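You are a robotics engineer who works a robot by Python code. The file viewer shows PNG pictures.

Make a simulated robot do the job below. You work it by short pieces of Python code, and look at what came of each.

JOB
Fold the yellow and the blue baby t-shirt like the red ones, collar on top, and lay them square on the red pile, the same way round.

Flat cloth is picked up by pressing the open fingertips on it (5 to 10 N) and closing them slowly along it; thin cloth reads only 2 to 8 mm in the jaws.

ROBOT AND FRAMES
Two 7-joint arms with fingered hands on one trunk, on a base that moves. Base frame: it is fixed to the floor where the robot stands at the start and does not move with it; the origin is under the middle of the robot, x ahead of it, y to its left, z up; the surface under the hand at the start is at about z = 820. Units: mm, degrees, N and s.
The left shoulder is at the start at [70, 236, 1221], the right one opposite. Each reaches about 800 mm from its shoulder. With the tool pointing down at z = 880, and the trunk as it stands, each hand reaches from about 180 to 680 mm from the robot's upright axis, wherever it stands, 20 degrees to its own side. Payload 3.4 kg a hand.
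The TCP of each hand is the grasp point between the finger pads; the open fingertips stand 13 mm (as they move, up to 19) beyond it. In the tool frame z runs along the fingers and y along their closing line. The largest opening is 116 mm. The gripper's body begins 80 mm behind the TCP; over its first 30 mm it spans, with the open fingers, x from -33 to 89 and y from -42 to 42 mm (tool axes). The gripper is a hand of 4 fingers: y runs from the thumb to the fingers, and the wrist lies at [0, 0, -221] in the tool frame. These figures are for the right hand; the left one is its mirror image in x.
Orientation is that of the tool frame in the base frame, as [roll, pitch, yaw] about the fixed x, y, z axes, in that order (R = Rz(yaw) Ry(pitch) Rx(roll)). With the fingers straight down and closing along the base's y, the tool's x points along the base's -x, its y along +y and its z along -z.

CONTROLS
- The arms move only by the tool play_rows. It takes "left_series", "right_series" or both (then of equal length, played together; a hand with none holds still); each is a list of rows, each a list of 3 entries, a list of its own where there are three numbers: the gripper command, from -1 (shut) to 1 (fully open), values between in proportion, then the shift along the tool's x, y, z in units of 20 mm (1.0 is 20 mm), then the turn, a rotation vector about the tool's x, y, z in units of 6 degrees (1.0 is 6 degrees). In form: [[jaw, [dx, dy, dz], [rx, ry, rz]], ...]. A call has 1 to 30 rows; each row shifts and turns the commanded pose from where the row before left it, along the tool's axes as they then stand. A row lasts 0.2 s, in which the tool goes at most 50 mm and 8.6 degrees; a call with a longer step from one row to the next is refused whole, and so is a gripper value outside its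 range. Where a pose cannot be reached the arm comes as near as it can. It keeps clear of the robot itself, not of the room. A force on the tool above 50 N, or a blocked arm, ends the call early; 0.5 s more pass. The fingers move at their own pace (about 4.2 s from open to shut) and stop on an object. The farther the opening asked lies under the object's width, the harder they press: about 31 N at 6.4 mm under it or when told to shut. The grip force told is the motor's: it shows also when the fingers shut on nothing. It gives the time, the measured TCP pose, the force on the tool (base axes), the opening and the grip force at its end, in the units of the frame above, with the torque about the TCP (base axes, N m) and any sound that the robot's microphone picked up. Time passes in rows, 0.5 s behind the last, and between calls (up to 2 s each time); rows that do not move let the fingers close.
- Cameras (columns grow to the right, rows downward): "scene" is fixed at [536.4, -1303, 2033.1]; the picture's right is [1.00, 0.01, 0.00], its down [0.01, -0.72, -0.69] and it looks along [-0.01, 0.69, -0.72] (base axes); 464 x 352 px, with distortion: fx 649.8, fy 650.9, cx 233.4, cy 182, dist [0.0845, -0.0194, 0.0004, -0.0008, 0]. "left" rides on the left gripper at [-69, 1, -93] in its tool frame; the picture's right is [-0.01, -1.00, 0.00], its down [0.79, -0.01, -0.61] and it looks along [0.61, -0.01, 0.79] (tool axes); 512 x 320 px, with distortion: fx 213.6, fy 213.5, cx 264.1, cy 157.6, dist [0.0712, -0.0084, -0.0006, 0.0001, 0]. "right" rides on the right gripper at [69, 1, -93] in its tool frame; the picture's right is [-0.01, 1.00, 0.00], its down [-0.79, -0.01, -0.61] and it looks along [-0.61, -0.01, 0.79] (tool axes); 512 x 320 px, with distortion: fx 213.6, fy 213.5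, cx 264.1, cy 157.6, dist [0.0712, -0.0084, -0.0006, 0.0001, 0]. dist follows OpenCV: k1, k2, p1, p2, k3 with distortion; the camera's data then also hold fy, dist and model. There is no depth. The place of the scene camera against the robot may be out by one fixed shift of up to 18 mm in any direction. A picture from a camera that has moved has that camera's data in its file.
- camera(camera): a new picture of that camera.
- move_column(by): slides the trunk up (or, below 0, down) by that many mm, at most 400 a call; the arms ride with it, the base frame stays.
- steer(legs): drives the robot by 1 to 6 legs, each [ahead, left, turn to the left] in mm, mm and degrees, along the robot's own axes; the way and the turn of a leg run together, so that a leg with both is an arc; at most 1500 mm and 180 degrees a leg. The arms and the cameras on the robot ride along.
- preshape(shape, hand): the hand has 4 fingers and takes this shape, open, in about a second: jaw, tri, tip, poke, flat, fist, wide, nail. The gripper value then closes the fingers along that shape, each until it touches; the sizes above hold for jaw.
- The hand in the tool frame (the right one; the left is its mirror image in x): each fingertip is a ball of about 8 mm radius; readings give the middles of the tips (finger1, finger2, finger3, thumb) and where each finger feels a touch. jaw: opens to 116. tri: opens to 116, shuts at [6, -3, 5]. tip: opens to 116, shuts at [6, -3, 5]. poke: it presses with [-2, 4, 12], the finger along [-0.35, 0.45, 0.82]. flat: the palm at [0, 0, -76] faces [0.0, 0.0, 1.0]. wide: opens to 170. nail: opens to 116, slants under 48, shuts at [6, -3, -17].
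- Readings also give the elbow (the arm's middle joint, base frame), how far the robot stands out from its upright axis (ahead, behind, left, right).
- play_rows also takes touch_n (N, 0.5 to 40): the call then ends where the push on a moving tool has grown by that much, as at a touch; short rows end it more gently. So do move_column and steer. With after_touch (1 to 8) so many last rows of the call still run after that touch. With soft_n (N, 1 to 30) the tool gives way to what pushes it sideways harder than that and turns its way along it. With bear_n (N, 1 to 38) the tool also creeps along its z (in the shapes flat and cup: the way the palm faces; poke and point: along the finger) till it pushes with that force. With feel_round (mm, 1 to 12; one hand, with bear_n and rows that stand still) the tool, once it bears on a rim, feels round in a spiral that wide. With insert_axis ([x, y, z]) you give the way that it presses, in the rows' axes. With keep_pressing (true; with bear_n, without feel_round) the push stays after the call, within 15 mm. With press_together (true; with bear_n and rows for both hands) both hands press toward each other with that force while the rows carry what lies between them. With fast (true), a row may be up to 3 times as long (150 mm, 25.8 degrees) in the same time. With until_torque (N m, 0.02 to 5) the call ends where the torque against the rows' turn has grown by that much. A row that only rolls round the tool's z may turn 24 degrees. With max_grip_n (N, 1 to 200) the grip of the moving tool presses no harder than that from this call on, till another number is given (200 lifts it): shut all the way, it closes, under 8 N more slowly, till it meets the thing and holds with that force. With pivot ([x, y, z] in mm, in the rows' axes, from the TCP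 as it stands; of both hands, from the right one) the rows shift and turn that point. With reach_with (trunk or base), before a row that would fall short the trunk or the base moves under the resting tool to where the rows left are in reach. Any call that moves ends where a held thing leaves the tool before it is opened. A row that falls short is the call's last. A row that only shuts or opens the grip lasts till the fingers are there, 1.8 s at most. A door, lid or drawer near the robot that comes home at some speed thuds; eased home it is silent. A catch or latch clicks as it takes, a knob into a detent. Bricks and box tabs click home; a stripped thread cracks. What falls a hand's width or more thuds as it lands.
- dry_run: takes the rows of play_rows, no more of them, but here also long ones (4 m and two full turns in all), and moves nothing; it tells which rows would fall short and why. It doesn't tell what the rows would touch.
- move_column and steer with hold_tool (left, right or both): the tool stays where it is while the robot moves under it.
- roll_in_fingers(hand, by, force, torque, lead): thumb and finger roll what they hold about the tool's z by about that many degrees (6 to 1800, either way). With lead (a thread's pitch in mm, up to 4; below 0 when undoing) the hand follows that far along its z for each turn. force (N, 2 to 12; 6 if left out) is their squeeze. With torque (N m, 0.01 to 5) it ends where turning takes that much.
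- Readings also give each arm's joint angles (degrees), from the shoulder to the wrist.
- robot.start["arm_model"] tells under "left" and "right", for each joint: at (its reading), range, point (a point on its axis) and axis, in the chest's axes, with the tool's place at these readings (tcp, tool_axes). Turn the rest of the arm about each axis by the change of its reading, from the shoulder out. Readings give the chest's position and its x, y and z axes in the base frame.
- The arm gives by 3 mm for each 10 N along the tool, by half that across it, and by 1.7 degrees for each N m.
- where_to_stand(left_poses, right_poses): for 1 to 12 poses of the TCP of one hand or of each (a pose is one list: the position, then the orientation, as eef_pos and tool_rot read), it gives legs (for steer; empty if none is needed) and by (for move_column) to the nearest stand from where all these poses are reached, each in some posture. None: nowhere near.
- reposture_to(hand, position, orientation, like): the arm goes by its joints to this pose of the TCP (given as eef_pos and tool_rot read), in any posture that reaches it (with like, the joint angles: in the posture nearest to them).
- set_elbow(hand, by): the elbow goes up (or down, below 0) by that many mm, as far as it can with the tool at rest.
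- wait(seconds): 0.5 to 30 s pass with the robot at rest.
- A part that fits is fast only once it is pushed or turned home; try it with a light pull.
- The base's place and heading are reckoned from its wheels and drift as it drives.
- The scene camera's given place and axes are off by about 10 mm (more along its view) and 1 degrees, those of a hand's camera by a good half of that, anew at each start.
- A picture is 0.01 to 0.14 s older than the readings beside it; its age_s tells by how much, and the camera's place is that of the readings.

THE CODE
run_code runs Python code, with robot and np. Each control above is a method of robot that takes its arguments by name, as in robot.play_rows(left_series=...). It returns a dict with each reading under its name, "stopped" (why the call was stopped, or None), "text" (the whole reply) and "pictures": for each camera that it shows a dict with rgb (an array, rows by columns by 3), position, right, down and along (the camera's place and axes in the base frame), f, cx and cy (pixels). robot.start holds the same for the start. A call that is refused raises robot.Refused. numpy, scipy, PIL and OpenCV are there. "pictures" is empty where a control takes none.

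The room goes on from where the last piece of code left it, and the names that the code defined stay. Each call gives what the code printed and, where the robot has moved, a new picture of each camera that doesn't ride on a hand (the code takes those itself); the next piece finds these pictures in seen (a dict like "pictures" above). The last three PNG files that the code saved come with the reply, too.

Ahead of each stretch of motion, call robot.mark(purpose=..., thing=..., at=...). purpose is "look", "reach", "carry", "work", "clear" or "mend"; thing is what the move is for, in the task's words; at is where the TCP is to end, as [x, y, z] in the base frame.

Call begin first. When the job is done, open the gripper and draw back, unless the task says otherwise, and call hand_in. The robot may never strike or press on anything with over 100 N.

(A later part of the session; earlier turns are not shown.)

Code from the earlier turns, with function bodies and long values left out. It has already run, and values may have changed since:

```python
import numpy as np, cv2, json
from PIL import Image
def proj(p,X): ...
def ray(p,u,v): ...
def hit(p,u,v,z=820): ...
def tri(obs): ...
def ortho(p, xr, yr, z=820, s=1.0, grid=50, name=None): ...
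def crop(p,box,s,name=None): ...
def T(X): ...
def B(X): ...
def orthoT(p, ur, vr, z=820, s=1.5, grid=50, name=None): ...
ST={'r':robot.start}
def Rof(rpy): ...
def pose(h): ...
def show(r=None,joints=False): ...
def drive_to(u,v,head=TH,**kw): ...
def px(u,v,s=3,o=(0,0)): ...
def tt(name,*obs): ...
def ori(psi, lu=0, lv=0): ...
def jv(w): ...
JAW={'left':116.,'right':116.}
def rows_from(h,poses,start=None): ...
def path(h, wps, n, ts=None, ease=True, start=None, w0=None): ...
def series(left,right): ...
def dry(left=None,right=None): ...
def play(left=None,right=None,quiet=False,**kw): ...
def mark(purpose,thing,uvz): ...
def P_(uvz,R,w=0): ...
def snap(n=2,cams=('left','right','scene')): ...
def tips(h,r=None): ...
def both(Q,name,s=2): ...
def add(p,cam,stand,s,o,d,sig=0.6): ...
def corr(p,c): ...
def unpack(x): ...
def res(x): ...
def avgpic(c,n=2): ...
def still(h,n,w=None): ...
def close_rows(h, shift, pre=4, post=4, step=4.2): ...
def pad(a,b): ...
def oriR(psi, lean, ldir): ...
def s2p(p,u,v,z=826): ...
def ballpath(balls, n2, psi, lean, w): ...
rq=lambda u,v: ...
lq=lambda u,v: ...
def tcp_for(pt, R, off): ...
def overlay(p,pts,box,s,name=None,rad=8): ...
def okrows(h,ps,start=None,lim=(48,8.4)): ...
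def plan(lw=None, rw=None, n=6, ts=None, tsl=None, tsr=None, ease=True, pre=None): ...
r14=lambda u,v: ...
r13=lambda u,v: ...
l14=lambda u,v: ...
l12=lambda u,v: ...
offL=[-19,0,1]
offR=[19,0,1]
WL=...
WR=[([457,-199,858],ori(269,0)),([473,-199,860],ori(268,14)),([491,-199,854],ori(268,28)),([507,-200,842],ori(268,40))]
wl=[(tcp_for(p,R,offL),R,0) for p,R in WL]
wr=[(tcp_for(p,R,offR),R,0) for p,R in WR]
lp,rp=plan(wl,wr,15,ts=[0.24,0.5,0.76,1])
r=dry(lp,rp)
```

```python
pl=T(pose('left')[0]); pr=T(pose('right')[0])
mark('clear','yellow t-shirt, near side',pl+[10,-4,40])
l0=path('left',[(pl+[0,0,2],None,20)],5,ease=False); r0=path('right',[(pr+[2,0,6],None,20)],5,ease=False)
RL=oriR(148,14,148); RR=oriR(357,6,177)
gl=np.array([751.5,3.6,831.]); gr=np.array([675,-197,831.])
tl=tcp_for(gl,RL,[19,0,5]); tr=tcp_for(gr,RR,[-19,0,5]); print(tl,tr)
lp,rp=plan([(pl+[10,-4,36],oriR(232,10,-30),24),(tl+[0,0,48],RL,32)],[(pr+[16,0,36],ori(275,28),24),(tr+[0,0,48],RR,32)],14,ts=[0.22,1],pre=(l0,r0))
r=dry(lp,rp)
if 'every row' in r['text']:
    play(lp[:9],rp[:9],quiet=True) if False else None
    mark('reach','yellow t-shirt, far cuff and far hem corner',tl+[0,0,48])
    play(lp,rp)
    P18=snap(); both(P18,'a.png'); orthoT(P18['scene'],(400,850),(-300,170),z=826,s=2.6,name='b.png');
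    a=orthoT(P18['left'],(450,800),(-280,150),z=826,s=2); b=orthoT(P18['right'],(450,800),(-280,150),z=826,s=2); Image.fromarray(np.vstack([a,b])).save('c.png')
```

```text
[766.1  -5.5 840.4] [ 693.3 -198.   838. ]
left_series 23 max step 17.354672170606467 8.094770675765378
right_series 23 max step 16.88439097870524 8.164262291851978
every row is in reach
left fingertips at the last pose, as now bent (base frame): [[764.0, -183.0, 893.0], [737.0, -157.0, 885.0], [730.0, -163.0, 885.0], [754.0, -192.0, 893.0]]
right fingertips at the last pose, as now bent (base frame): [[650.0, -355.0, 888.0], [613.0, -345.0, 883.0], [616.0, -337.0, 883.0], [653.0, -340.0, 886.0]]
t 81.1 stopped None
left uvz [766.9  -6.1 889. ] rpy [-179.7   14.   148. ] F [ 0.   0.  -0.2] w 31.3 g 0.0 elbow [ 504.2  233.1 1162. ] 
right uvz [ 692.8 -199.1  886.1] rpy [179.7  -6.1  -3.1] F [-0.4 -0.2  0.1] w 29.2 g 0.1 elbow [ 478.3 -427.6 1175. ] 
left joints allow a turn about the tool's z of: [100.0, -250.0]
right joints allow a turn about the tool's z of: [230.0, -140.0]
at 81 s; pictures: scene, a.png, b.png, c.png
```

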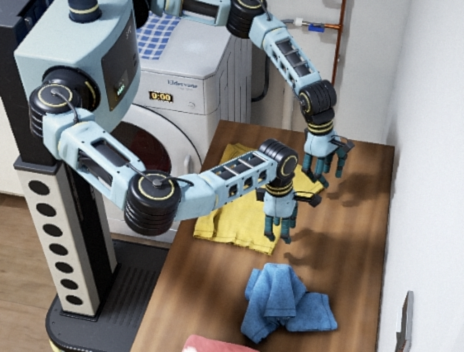

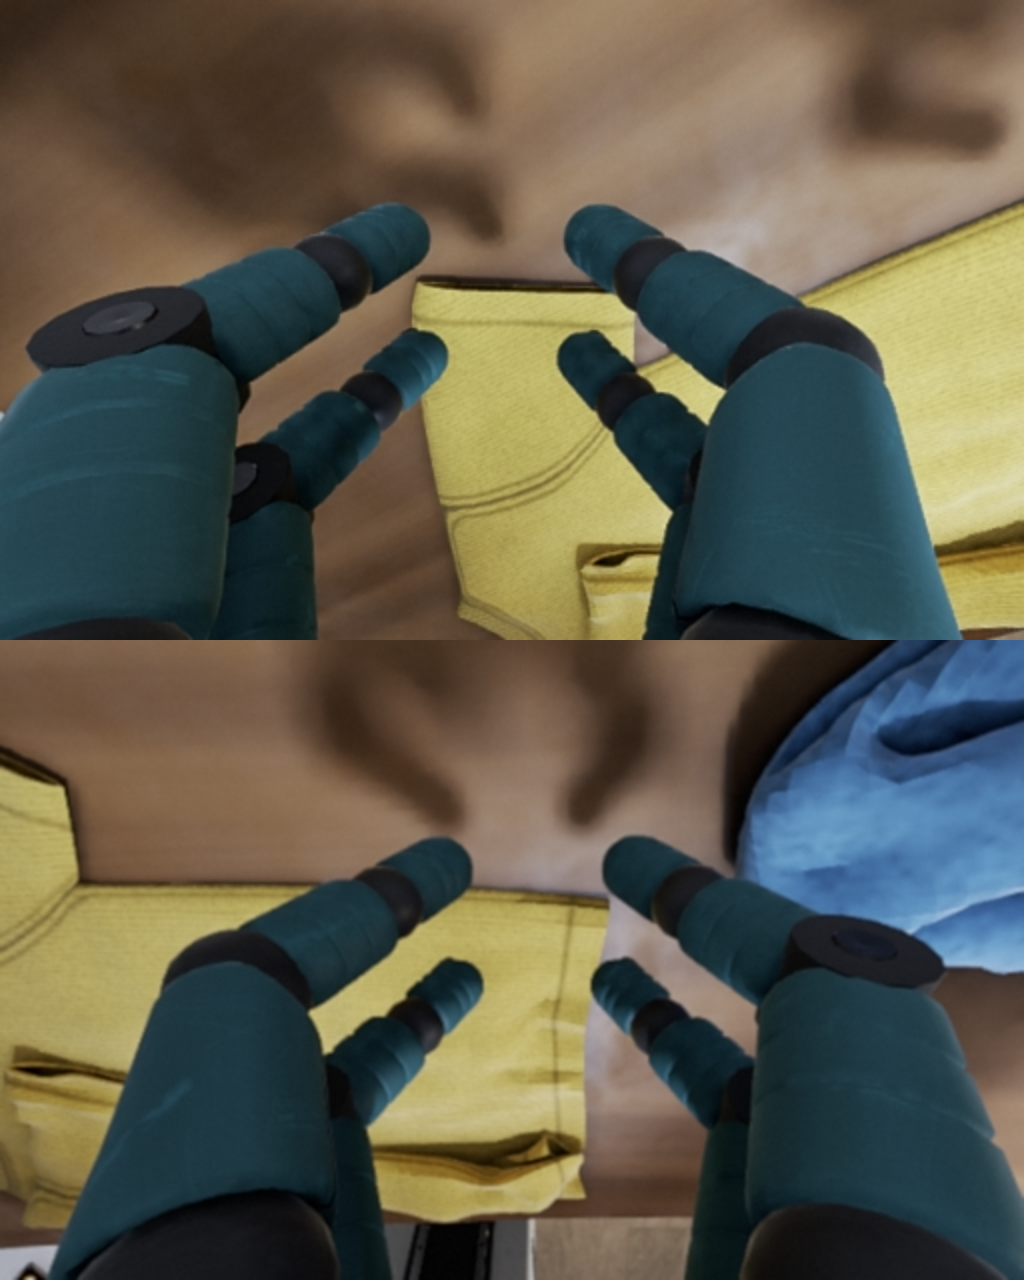

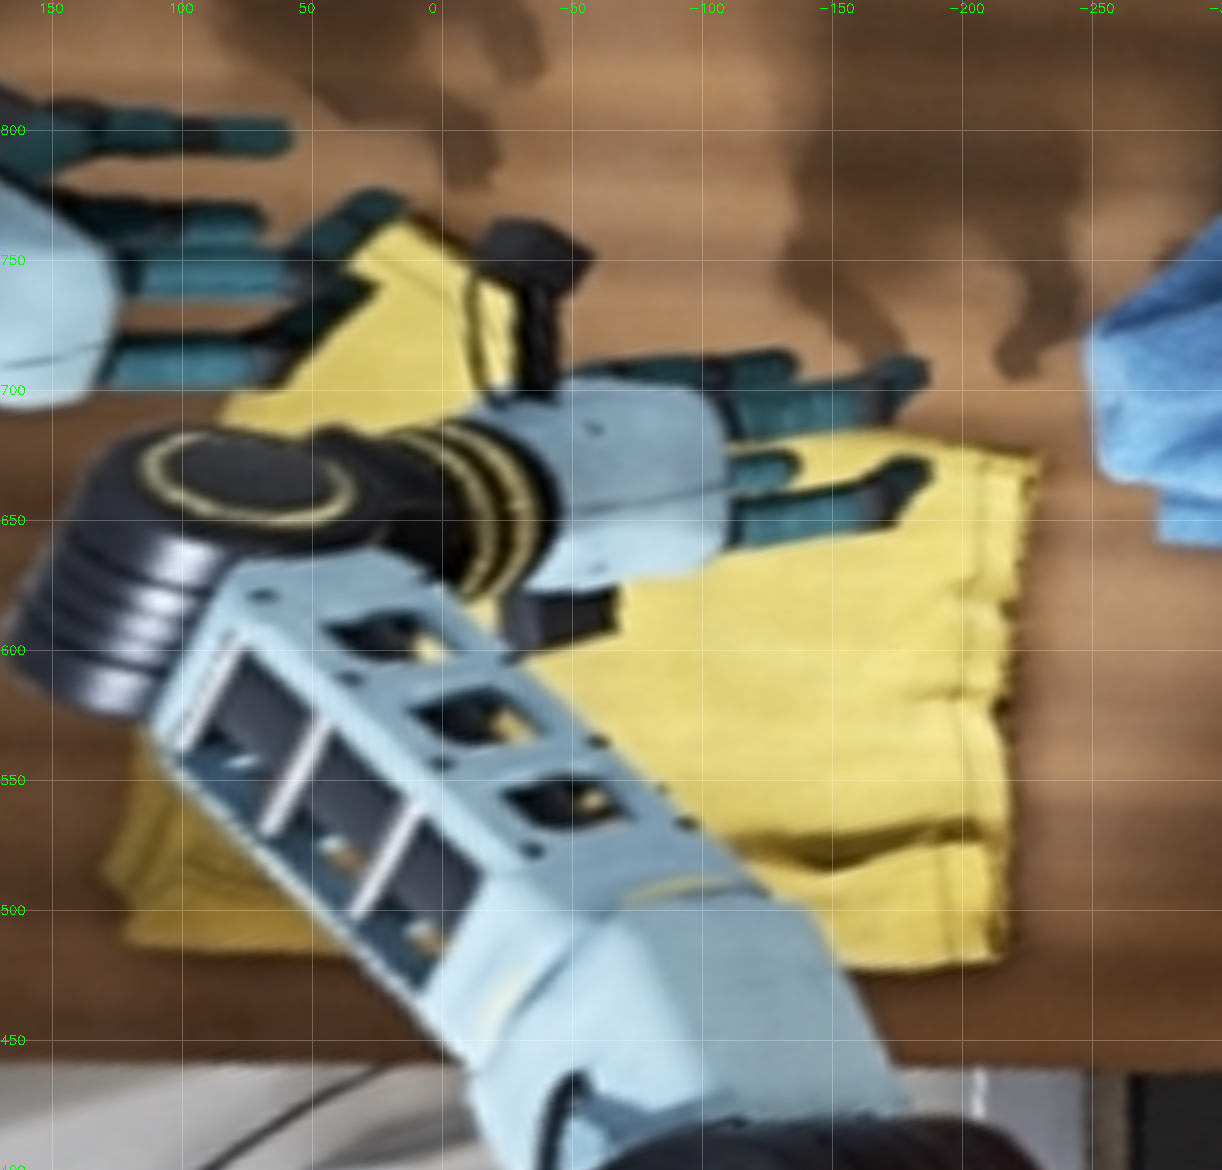

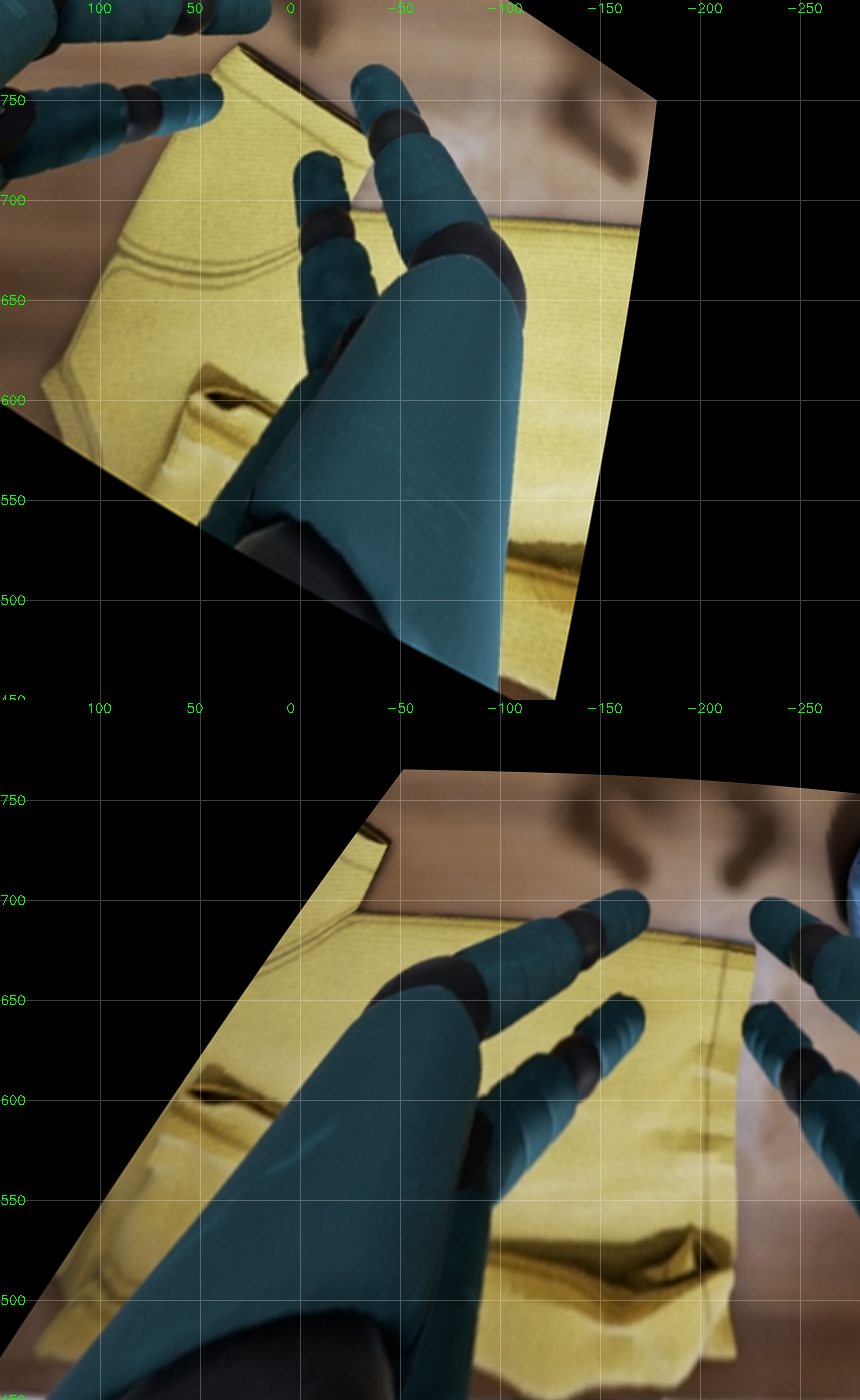

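```python
RL=oriR(148,14,148); RR=oriR(351,6,171)
tl=tcp_for([749.8,0.8,832],RL,[19,0,5]); tr=tcp_for([676,-197,832],RR,[-19,0,5])
mark('reach','yellow t-shirt, far cuff and far hem corner',tl)
lp,rp=plan([(tl,RL,32)],[(tr,RR,32)],6); play(lp,rp,quiet=True)
mark('work','yellow t-shirt, pinch the far edge',tl)
r=play(*pad(close_rows('left',[0,0],pre=7),close_rows('right',[0.16,0.99],pre=7)),bear_n=6)
print(r['left_fingertips'],r['right_fingertips'])
P19=snap(); both(P19,'a.png')
```

```text
left joints allow a turn about the tool's z of: [100.0, -250.0]
right joints allow a turn about the tool's z of: [200.0, -150.0]
t 87.1 stopped None
left uvz [765.1  -8.9 837. ] rpy [179.5  13.8 147.8] F [-0.2  0.5  3.9] w 0.0 g 31.1 elbow [ 500.1  214.7 1138. ] 
right uvz [ 696.3 -185.6  837.2] rpy [179.9  -5.9  -9. ] F [ 0.5 -1.4  5.6] w 0.0 g 31.7 elbow [ 485.4 -404.5 1150. ] 
left joints allow a turn about the tool's z of: [100.0, -250.0]
right joints allow a turn about the tool's z of: [200.0, -150.0]
[[-18.7, 4.7, 6.0], [19.4, 8.5, 1.8], [19.0, -6.7, 2.4], [-18.9, -3.4, 3.8]] [[19.1, 5.8, 5.8], [-18.4, 6.7, 3.0], [-19.4, -5.2, 5.7], [18.7, -2.9, 4.6]]
at 91 s; pictures: scene, a.png
```

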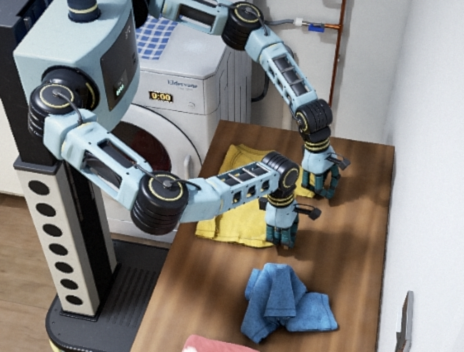

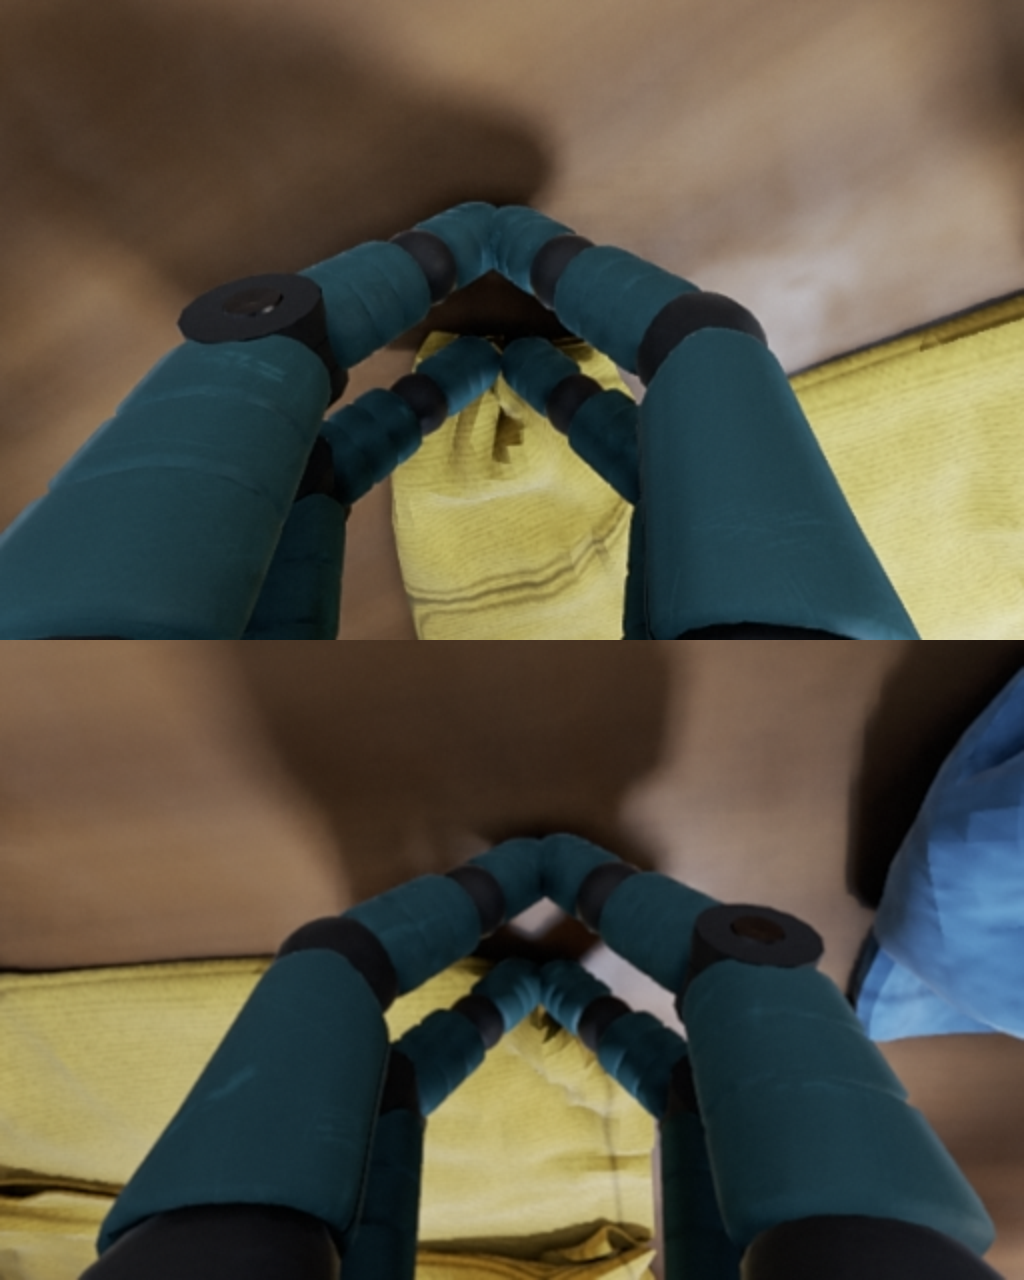

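```python
offL=[19,0,2]; offR=[-19,0,4]
FL=[([712,3,897],oriR(158,22,158)),([632,6,930],oriR(175,31,175)),([556,9,903],oriR(190,41,190)),([520,11,850],oriR(198,48,198))]
FR=[([661,-182,858],oriR(353,22,173)),([623,-181,872],oriR(357,42,177)),([591,-180,860],oriR(1,57,181)),([573,-179,845],oriR(3,67,183))]
wl=[(tcp_for(p,R,offL),R,0) for p,R in FL]; wr=[(tcp_for(p,R,offR),R,0) for p,R in FR]
lp,rp=plan(wl,wr,18,ts=[0.27,0.53,0.78,1]); r=dry(lp,rp)
if 'every row' in r['text']:
    mark('work','yellow t-shirt, fold the far side in',wl[-1][0])
    r=play(lp[:6],rp[:6]); print(r['left_fingertips'],r['right_fingertips'])
    P20=snap(); both(P20,'a.png')
```

```text
left_series 18 max step 26.499154873422185 5.378116716669695
right_series 18 max step 14.228562921545588 5.7061174870480915
right hand would fall short: row 12, 13, 14, 15, 16, 17 (row 12: joint 3, 5 at its end (1 is at the shoulder); short by 6.0 mm and 2.0 degrees; another posture of the arm reaches the last pose; with reach_with the robot looks for a place from which the rows are in reach)
left fingertips at the last pose, as now bent (base frame): [[537.0, -95.0, 874.0], [508.0, -97.0, 849.0], [508.0, -106.0, 850.0], [537.0, -104.0, 875.0]]
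right fingertips at the last pose, as now bent (base frame): [[536.0, -309.0, 877.0], [519.0, -307.0, 843.0], [522.0, -296.0, 842.0], [535.0, -300.0, 877.0]]
at 94 s; pictures: scene
```

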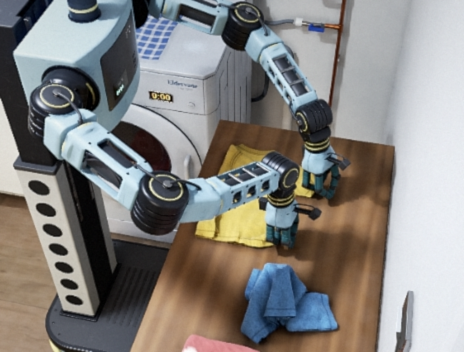

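```python
for le,dl in ((60,183),(60,200),(55,183),(55,200),(48,183),(42,183)):
    FR=[([661,-182,858],oriR(353,6+(le-6)*.27,173+(dl-183)*.3)),([623,-181,872],oriR(357,6+(le-6)*.55,177+(dl-183)*.6)),([591,-180,860],oriR(1,6+(le-6)*.8,dl-2)),([573,-179,845],oriR(3,le,dl))]
    wr=[(tcp_for(p,R,offR),R,0) for p,R in FR]
    lp,rp=plan(wl,wr,18,ts=[0.27,0.53,0.78,1]); r=robot.dry_run(**series(lp,rp)); print(le,dl,r['text'].split('\n')[0])
```

```text
60 183 right hand would fall short: row 14, 15, 16, 17 (row 14: joint 3, 5 at its end (1 is at the shoulder); short by 8.0 mm and 3.0 degrees; another posture of the arm reaches the last pose; with reach_with the robot looks for a place from which the rows are in reach)
60 200 right hand would fall short: row 12, 13, 14, 15, 16, 17, 18 (row 12: joint 5 at its end (1 is at the shoulder); short by 10.0 mm and 4.0 degrees; another posture of the arm reaches the last pose; with reach_with the robot looks for a place from which the rows are in reach)
55 183 right hand would fall short: row 15, 16, 17 (row 15: joint 3, 5 at its end (1 is at the shoulder); short by 7.0 mm and 3.0 degrees; another posture of the arm reaches the last pose; with reach_with the robot looks for a place from which the rows are in reach)
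55 200 right hand would fall short: row 12, 13, 14, 15, 16, 17, 18 (row 12: joint 5 at its end (1 is at the shoulder); short by 5.0 mm and 2.0 degrees; another posture of the arm reaches the last pose; with reach_with the robot looks for a place from which the rows are in reach)
48 183 right hand would fall short: row 17 (row 17: joint 3, 5 at its end (1 is at the shoulder); short by 5.0 mm and 2.0 degrees; another posture of the arm reaches the last pose; with reach_with the robot looks for a place from which the rows are in reach)
42 183 every row is in reach
at 99 s; pictures: scene
```

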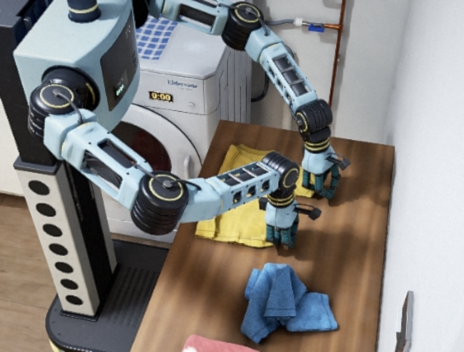

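```python
FL=[([712,3,897],oriR(158,22,155)),([632,6,930],oriR(175,31,165)),([556,9,903],oriR(190,41,175)),([520,11,850],oriR(198,48,180))]
wl=[(tcp_for(p,R,offL),R,0) for p,R in FL]
for le,dl in ((65,172),(65,165),(58,172),(58,165),(50,172)):
    FR=[([661,-182,858],oriR(353,6+(le-6)*.27,165)),([623,-181,872],oriR(357,6+(le-6)*.55,165)),([591,-180,860],oriR(1,6+(le-6)*.8,dl-2)),([573,-179,845],oriR(3,le,dl))]
    wr=[(tcp_for(p,R,offR),R,0) for p,R in FR]
    lp,rp=plan(wl,wr,18,ts=[0.27,0.53,0.78,1]); r=robot.dry_run(**series(lp,rp)); print(le,dl,r['text'].split('\n')[0])
show(joints=True)
```

```text
65 172 right hand would fall short: row 17 (row 17: joint 3, 5 at its end (1 is at the shoulder); short by 4.0 mm and 2.0 degrees; another posture of the arm reaches the last pose; with reach_with the robot looks for a place from which the rows are in reach)
65 165 every row is in reach
58 172 every row is in reach
58 165 every row is in reach
50 172 every row is in reach
t 87.1 stopped None
left uvz [765.1  -8.9 837. ] rpy [179.5  13.8 147.8] F [-0.2  0.5  3.9] w 0.0 g 31.1 elbow [ 500.1  214.7 1138. ] [72.8, 12.3, -94.1, 58.6, -105.4, 61.6, -72.5]
right uvz [ 696.3 -185.6  837.2] rpy [179.9  -5.9  -9. ] F [ 0.5 -1.4  5.6] w 0.0 g 31.7 elbow [ 485.4 -404.5 1150. ] [74.4, 31.0, -97.2, 83.4, -107.7, 71.1, -23.8]
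at 103 s; pictures: scene
```

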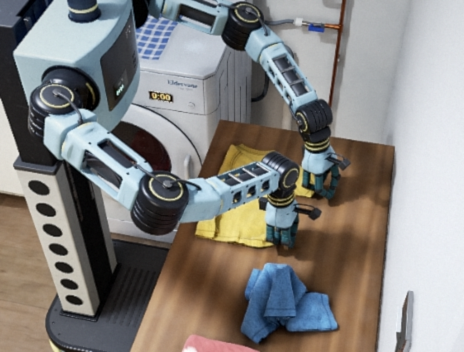

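```python
le,dl=60,170
FR=[([661,-182,858],oriR(352,6+(le-6)*.27,168)),([623,-181,872],oriR(353,6+(le-6)*.55,168)),([591,-180,860],oriR(355,6+(le-6)*.8,dl-1)),([573,-179,845],oriR(356,le,dl))]
wr=[(tcp_for(p,R,offR),R,0) for p,R in FR]
lp,rp=plan(wl,wr,18,ts=[0.27,0.53,0.78,1]); r=dry(lp,rp)
if 'every row' in r['text']:
    mark('work','yellow t-shirt, fold the far side in',wl[-1][0])
    r=play(lp[:6],rp[:6]); print(r['left_fingertips'],r['right_fingertips'])
    P20=snap(); both(P20,'a.png')
```

```text
left_series 18 max step 26.456829929472608 5.272871830992598
right_series 18 max step 13.663683044081553 4.240070811710322
every row is in reach
left fingertips at the last pose, as now bent (base frame): [[539.0, -92.0, 871.0], [509.0, -97.0, 848.0], [508.0, -105.0, 851.0], [537.0, -101.0, 875.0]]
right fingertips at the last pose, as now bent (base frame): [[539.0, -310.0, 875.0], [518.0, -307.0, 844.0], [523.0, -296.0, 842.0], [540.0, -301.0, 875.0]]
t 107.6 stopped None
left uvz [724.7  -1.9 908. ] rpy [-178.1   22.7  159.5] F [ 0.7 -0.3 -0.1] w 5.4 g 0.0 elbow [ 487.2  290.7 1166. ] 
right uvz [ 676.6 -183.9  868.3] rpy [178.6 -21.7  -7.9] F [ 0.9 -0.5 -0.6] w 0.0 g 31.0 elbow [ 473.3 -432.9 1164. ] 
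left joints allow a turn about the tool's z of: [130.0, -250.0]
right joints allow a turn about the tool's z of: [210.0, -180.0]
[[-19.8, 7.3, 4.8], [18.9, 11.2, 3.1], [18.5, -10.2, 2.9], [-18.8, -6.0, 2.5]] [[19.1, 5.8, 5.8], [-18.4, 6.7, 3.0], [-19.4, -5.2, 5.7], [18.7, -2.9, 4.6]]
at 111 s; pictures: scene, a.png
```

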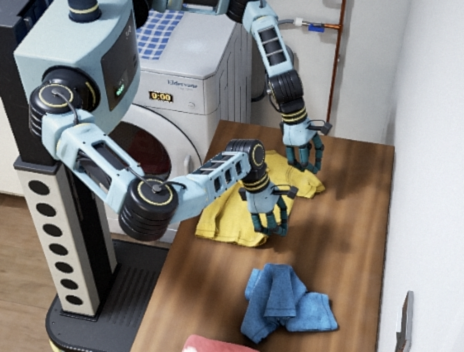

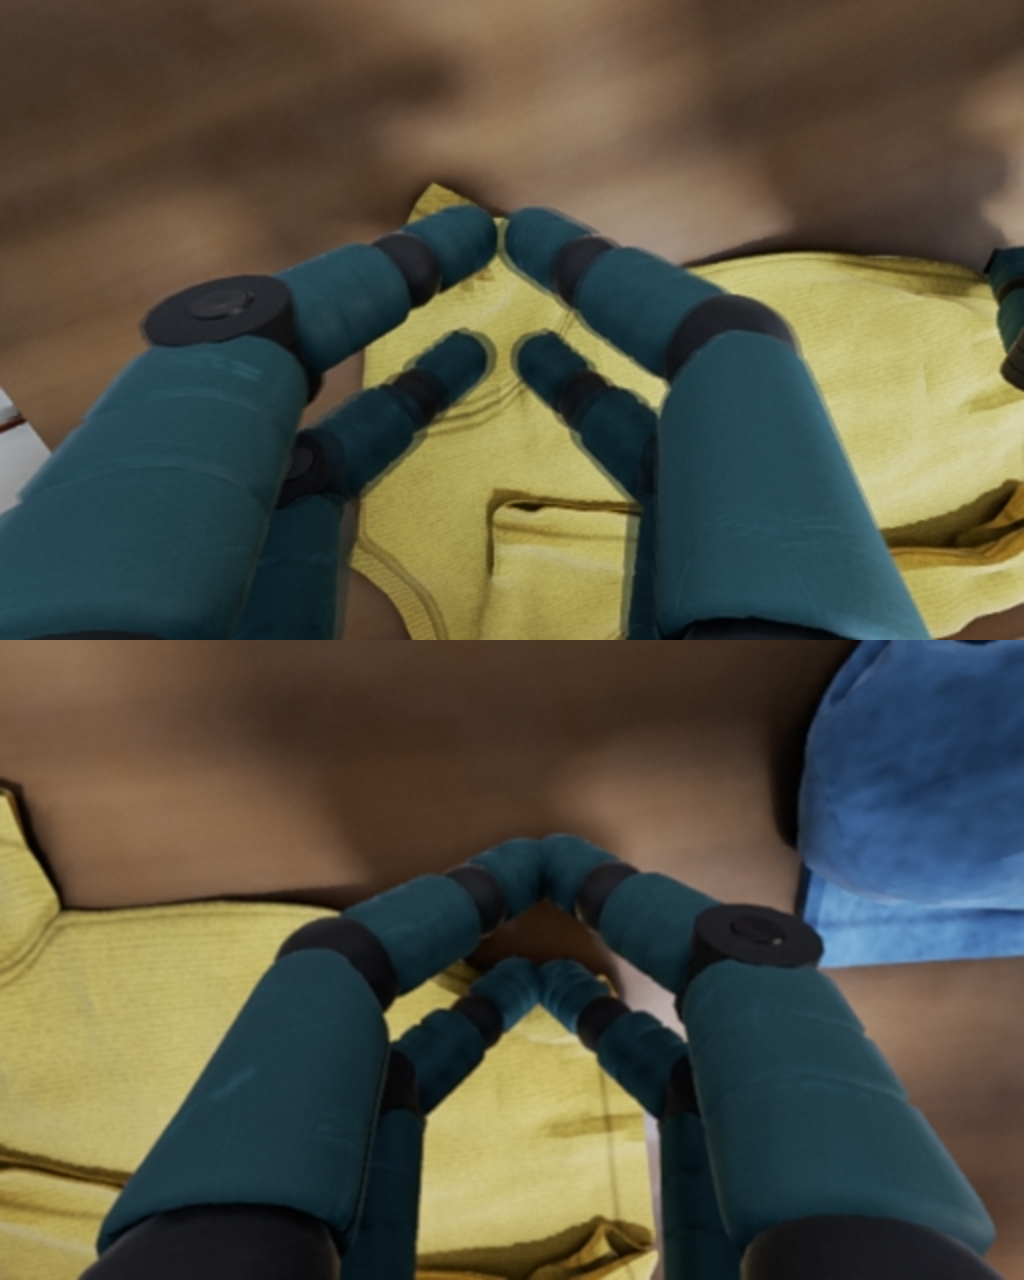

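```python
print(r['text']); print(series(lp[:6],rp[:6])['left_series'][:2])
r=robot.wait(seconds=0.5); ST['r']=r; show(); print(r['left_fingertips'])
P20=snap(); both(P20,'a.png'); orthoT(P20['scene'],(400,850),(-300,170),z=826,s=2.6,name='b.png');
```

```text
time_s: 107.6
left_eef_pos: [706.7, -160.6, 908.0]
left_tool_rot: [-178.1, 22.7, 146.8]
left_force: [0.6, -0.4, -0.1]
left_ft_torque: [0.08, 0.07, -0.01]
left_width: 5.4
left_grasp_force: 0.0
left_shape: jaw
left_fingertips: [[-19.8, 7.3, 4.8], [18.9, 11.2, 3.1], [18.5, -10.2, 2.9], [-18.8, -6.0, 2.5]]
left_joint angles: [77.9, 28.8, -93.5, 92.0, -116.7, 63.7, -42.2]
left_elbow: [539.0, 177.0, 1166.0]
right_eef_pos: [619.9, -327.6, 868.3]
right_tool_rot: [178.6, -21.7, -20.6]
right_force: [0.8, -0.7, -0.6]
right_ft_torque: [0.1, 0.07, 0.05]
right_width: 0.0
right_grasp_force: 31.0
right_shape: jaw
right_fingertips: [[19.1, 5.8, 5.8], [-18.4, 6.7, 3.0], [-19.4, -5.2, 5.7], [18.7, -2.9, 4.6]]
right_joint angles: [77.2, 37.7, -101.3, 105.2, -128.0, 73.0, -4.3]
right_elbow: [367.0, -526.0, 1164.0]
left joints allow a turn about the tool's z of: [130.0, -250.0]
right joints allow a turn about the tool's z of: [210.0, -180.0]
trunk travel left (down, up): [-728.0, 212.0]
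robot x, y, heading: [155.8, -89.6, -11.8]
stands out: [600.0, 260.0, 410.0, 450.0]
chest position: [160.2, -92.3, 1220.7]
chest axes: [[0.9778, -0.2095, -0.0032], [0.2095, 0.9778, 0.0002], [0.0031, -0.0009, 1.0]]
[[-1.0, [-0.5735421978124704, 0.4923266569694206, 3.581355408443772], [0.1814917457220413, 1.3519574173533704, 1.6427194449429134]], [-1.0, [0.015620317385867777, -0.056207152568541106, -0.5827908041410438], [-0.0343515706844255, -0.18948783388458182, -0.22720864251315964]]]
t 114.2 stopped None
left uvz [724.5  -2.2 907.8] rpy [-178.    22.6  159.5] F [ 0.3 -0.2  0.3] w 1.3 g 3.1 elbow [ 487.2  290.7 1166. ] 
right uvz [ 676.4 -183.8  868.2] rpy [178.6 -21.6  -7.9] F [ 1.1 -0.4 -0.4] w 0.0 g 31.1 elbow [ 473.3 -432.9 1164. ] 
[[-19.6, 4.9, 3.9], [19.1, 6.9, 4.0], [18.6, -6.8, 4.1], [-18.7, -8.5, 3.7]]
at 118 s; pictures: scene, a.png, b.png
```

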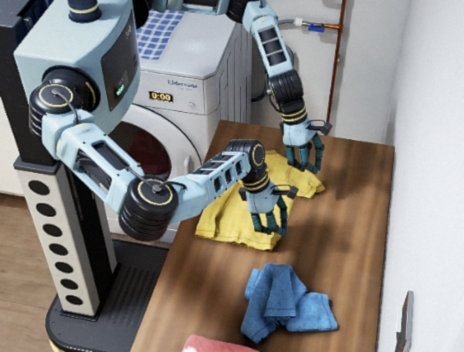

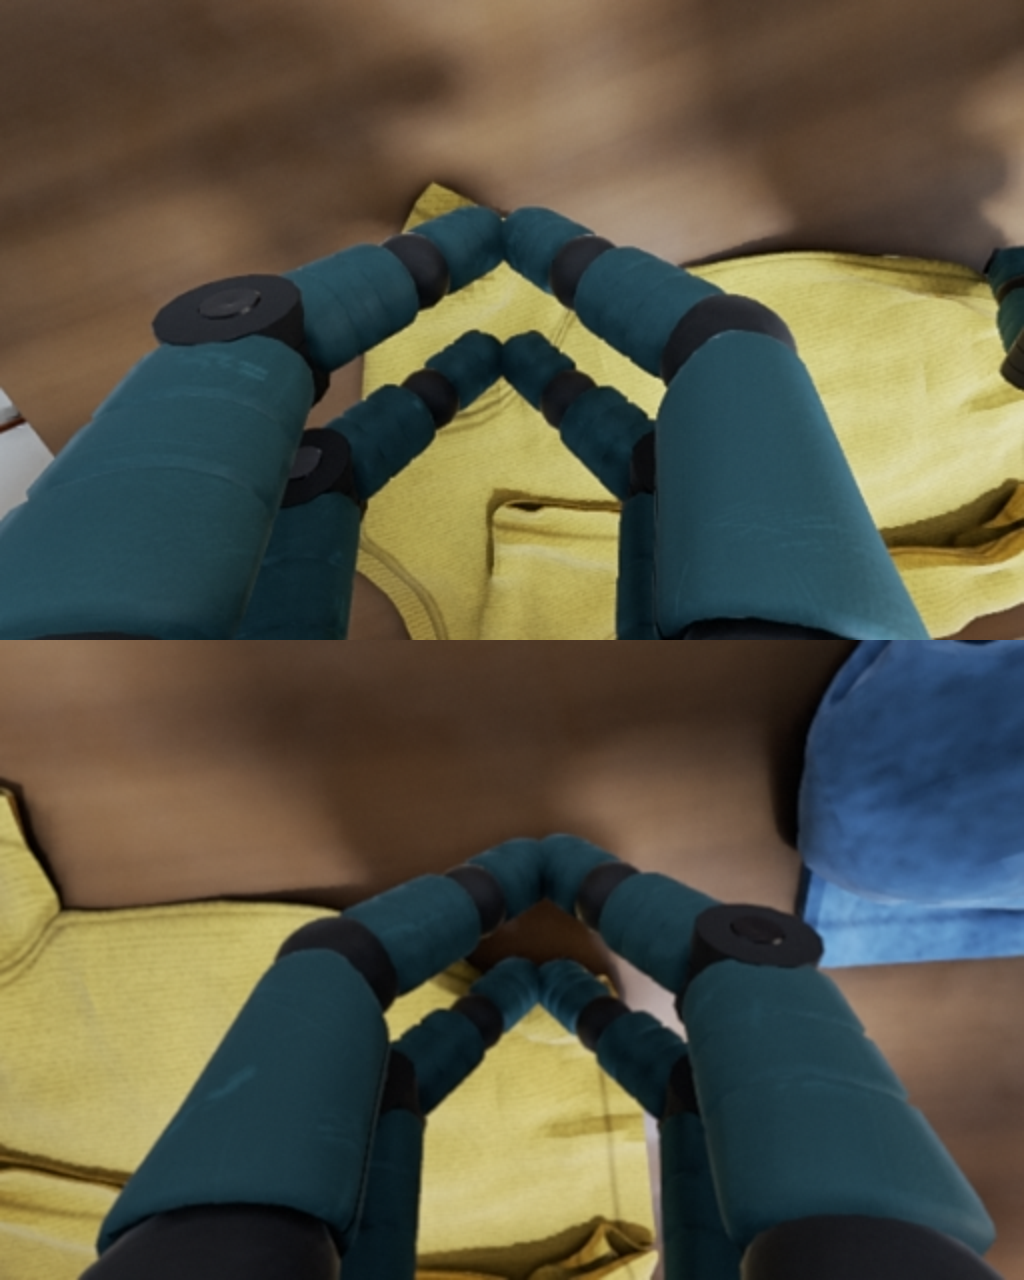

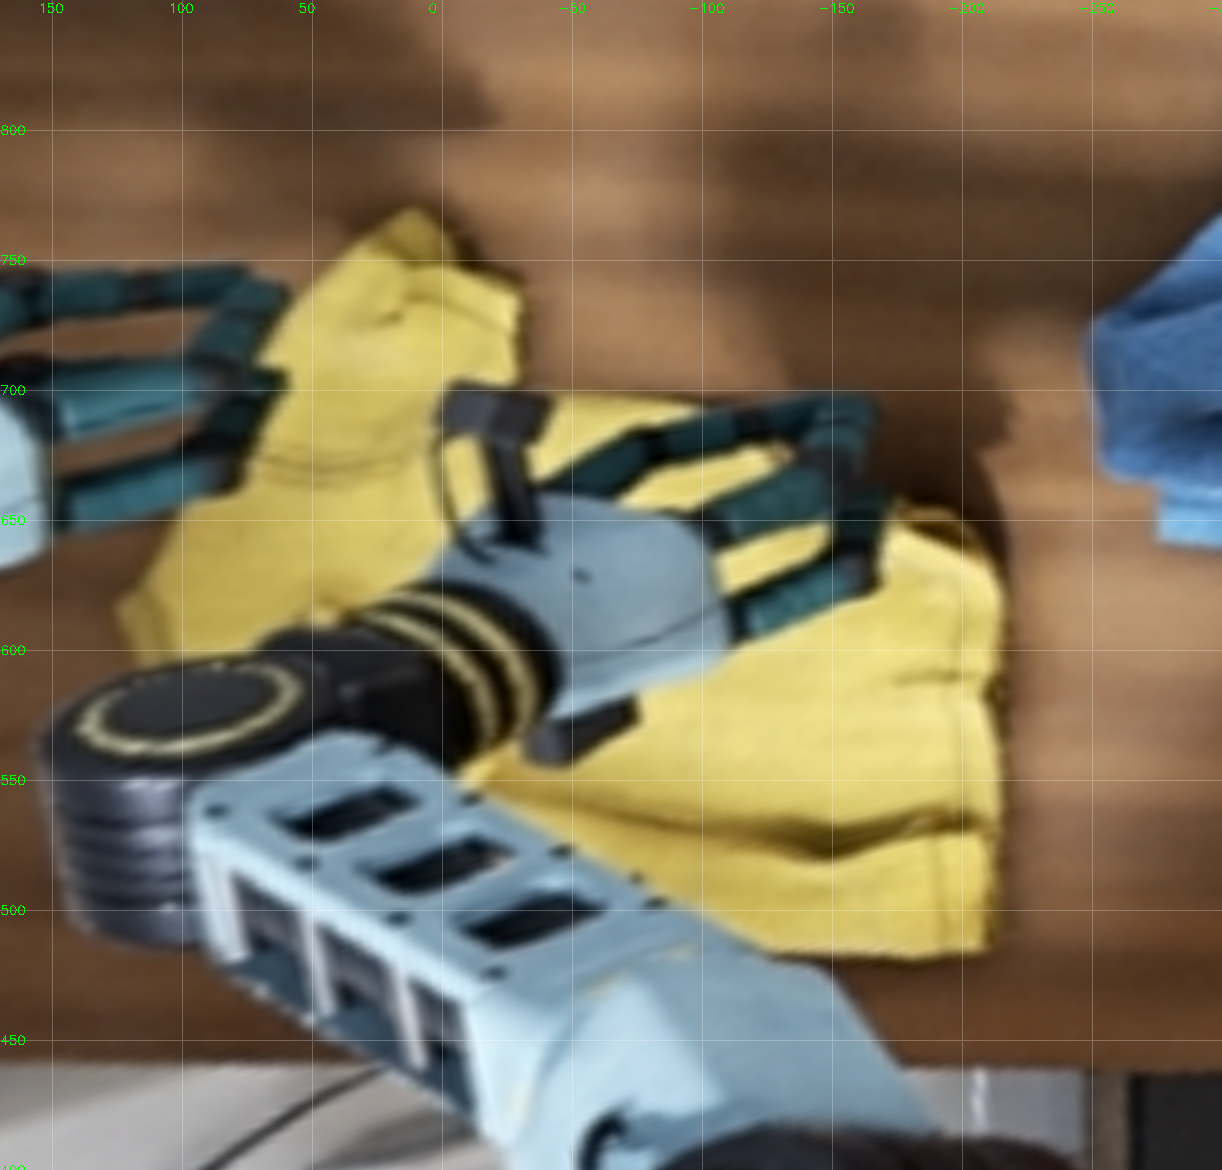

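```python
mark('mend','yellow t-shirt, regrip the far sleeve',[728,6,885])
lp,_=plan([([728,6,885],ori(235),36)],None,10)
r=dry(lp+[P_([728,6,836],ori(235))],None)
play(lp,None)
P21=snap(); both(P21,'a.png'); orthoT(P21['left'],(600,820),(-100,130),z=828,s=4,grid=20,name='b.png'); orthoT(P21['scene'],(600,820),(-100,130),z=828,s=4,grid=20,name='c.png');
```

```text
left_series 14 max step 49.0 7.948958124269354
every row is in reach
left fingertips at the last pose, as now bent (base frame): [[722.0, -137.0, 832.0], [693.0, -161.0, 832.0], [702.0, -171.0, 832.0], [731.0, -146.0, 832.0]]
t 121.5 stopped None
left uvz [727.9   5.5 884.6] rpy [-179.8    0.3 -124.7] F [ 0.3 -0.2  0.6] w 35.2 g 0.0 elbow [ 503.5  213.4 1147. ] 
right uvz [ 676.3 -184.1  868.2] rpy [178.6 -21.6  -7.9] F [ 1.3 -0.2 -0.6] w 1.1 g 2.6 elbow [ 473.3 -432.9 1164. ] 
left joints allow a turn about the tool's z of: [180.0, -160.0]
at 122 s; pictures: scene, a.png, b.png, c.png
```

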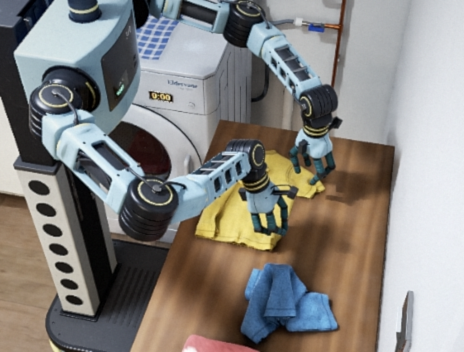

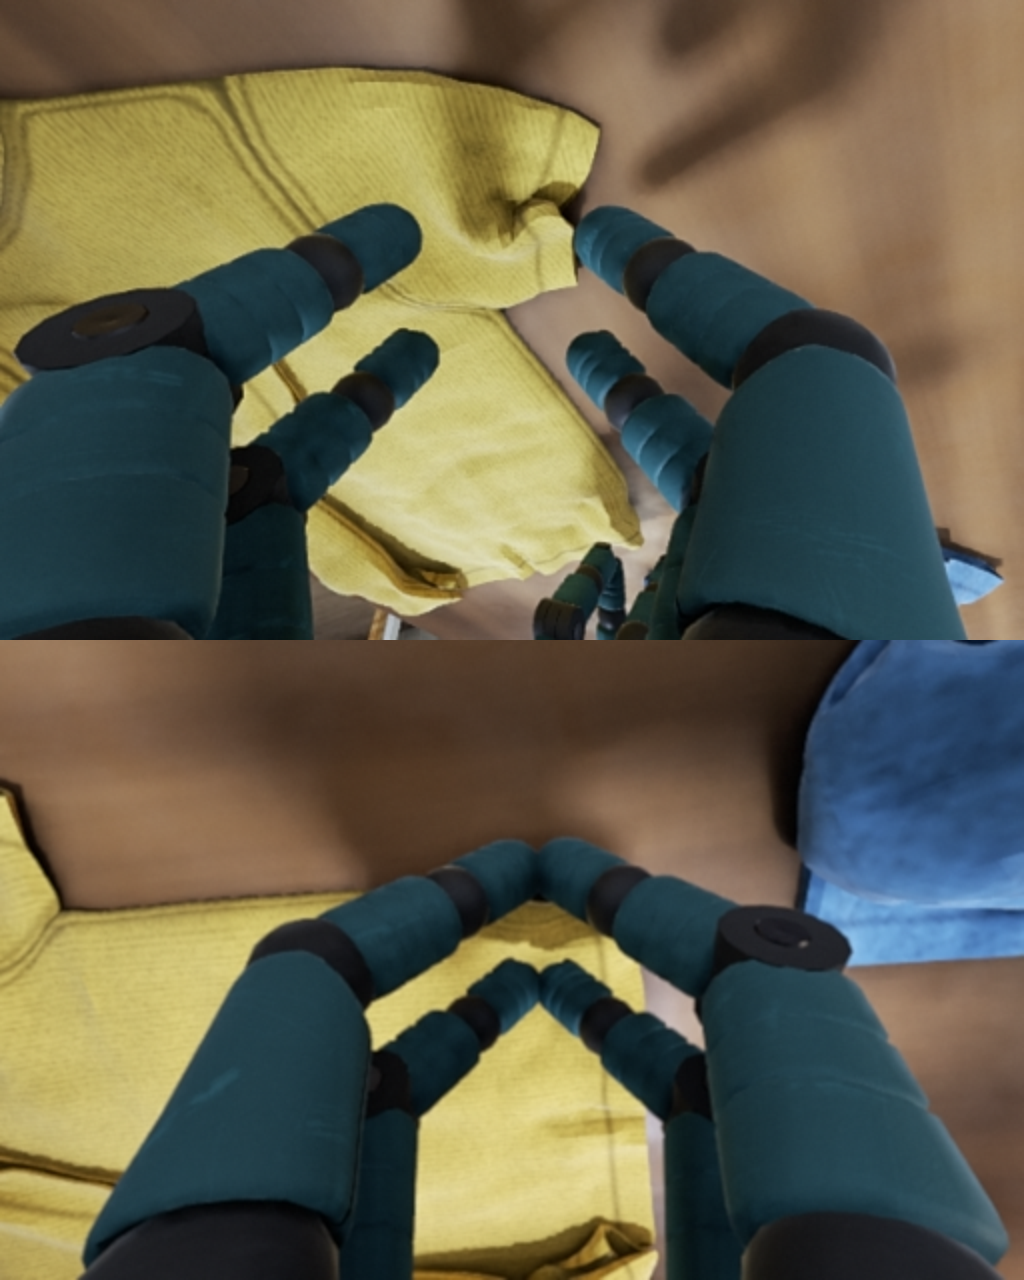

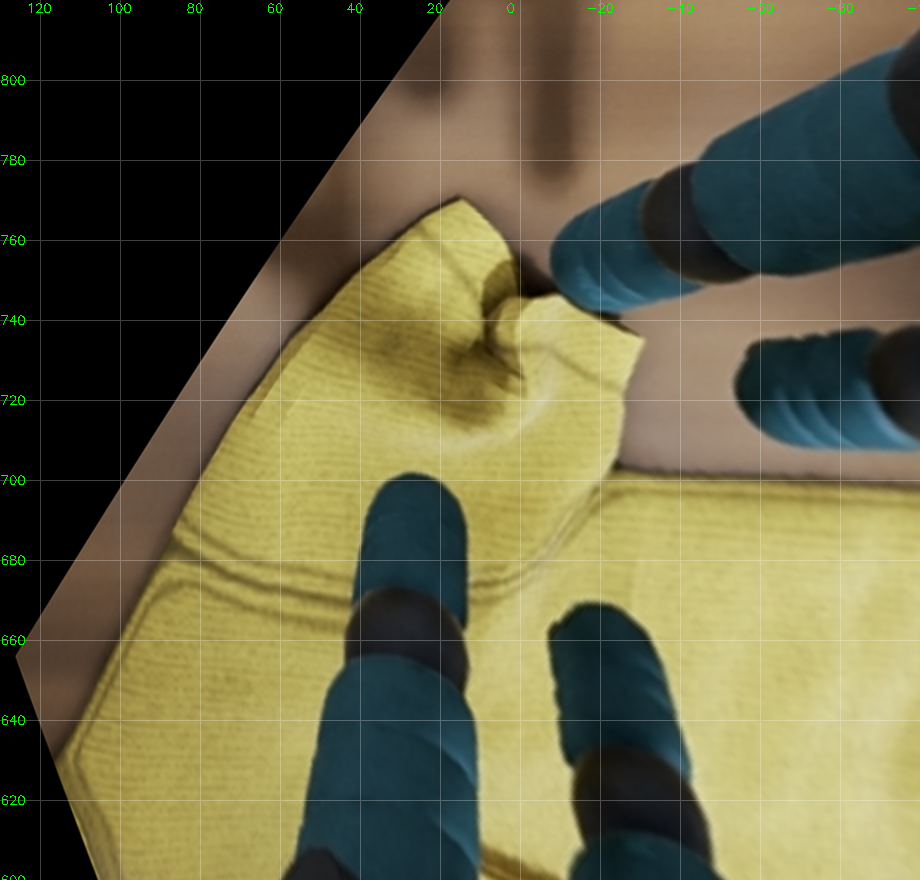

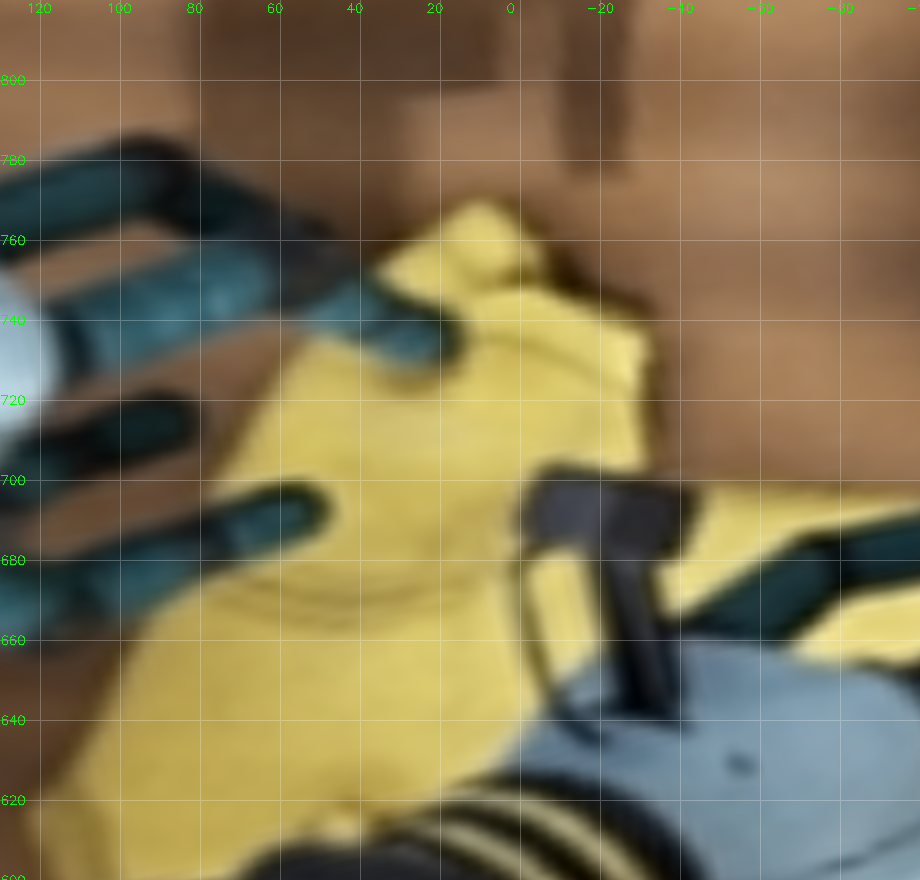

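```python
JAW['right']=2
mark('mend','yellow t-shirt, regrip the far hem corner',[662,-188,882])
_,rp=plan(None,[([662,-188,882],ori(266),32)],10)
play(None,rp)
P22=snap(); both(P22,'a.png'); orthoT(P22['right'],(460,740),(-260,0),z=827,s=4,grid=20,name='b.png'); orthoT(P22['scene'],(400,850),(-300,170),z=826,s=2.6,name='c.png');
```

```text
t 125.0 stopped None
left uvz [728.1   5.6 884.7] rpy [-179.8    0.4 -124.8] F [-0.1 -0.1  0.8] w 35.2 g 0.2 elbow [ 503.5  213.4 1148. ] 
right uvz [ 661.6 -188.4  881.5] rpy [179.9  -0.3 -93.8] F [ 0.5 -0.1  0. ] w 30.4 g 0.0 elbow [ 470.6 -425.3 1141. ] 
right joints allow a turn about the tool's z of: [110.0, -230.0]
at 125 s; pictures: scene, a.png, b.png, c.png
```

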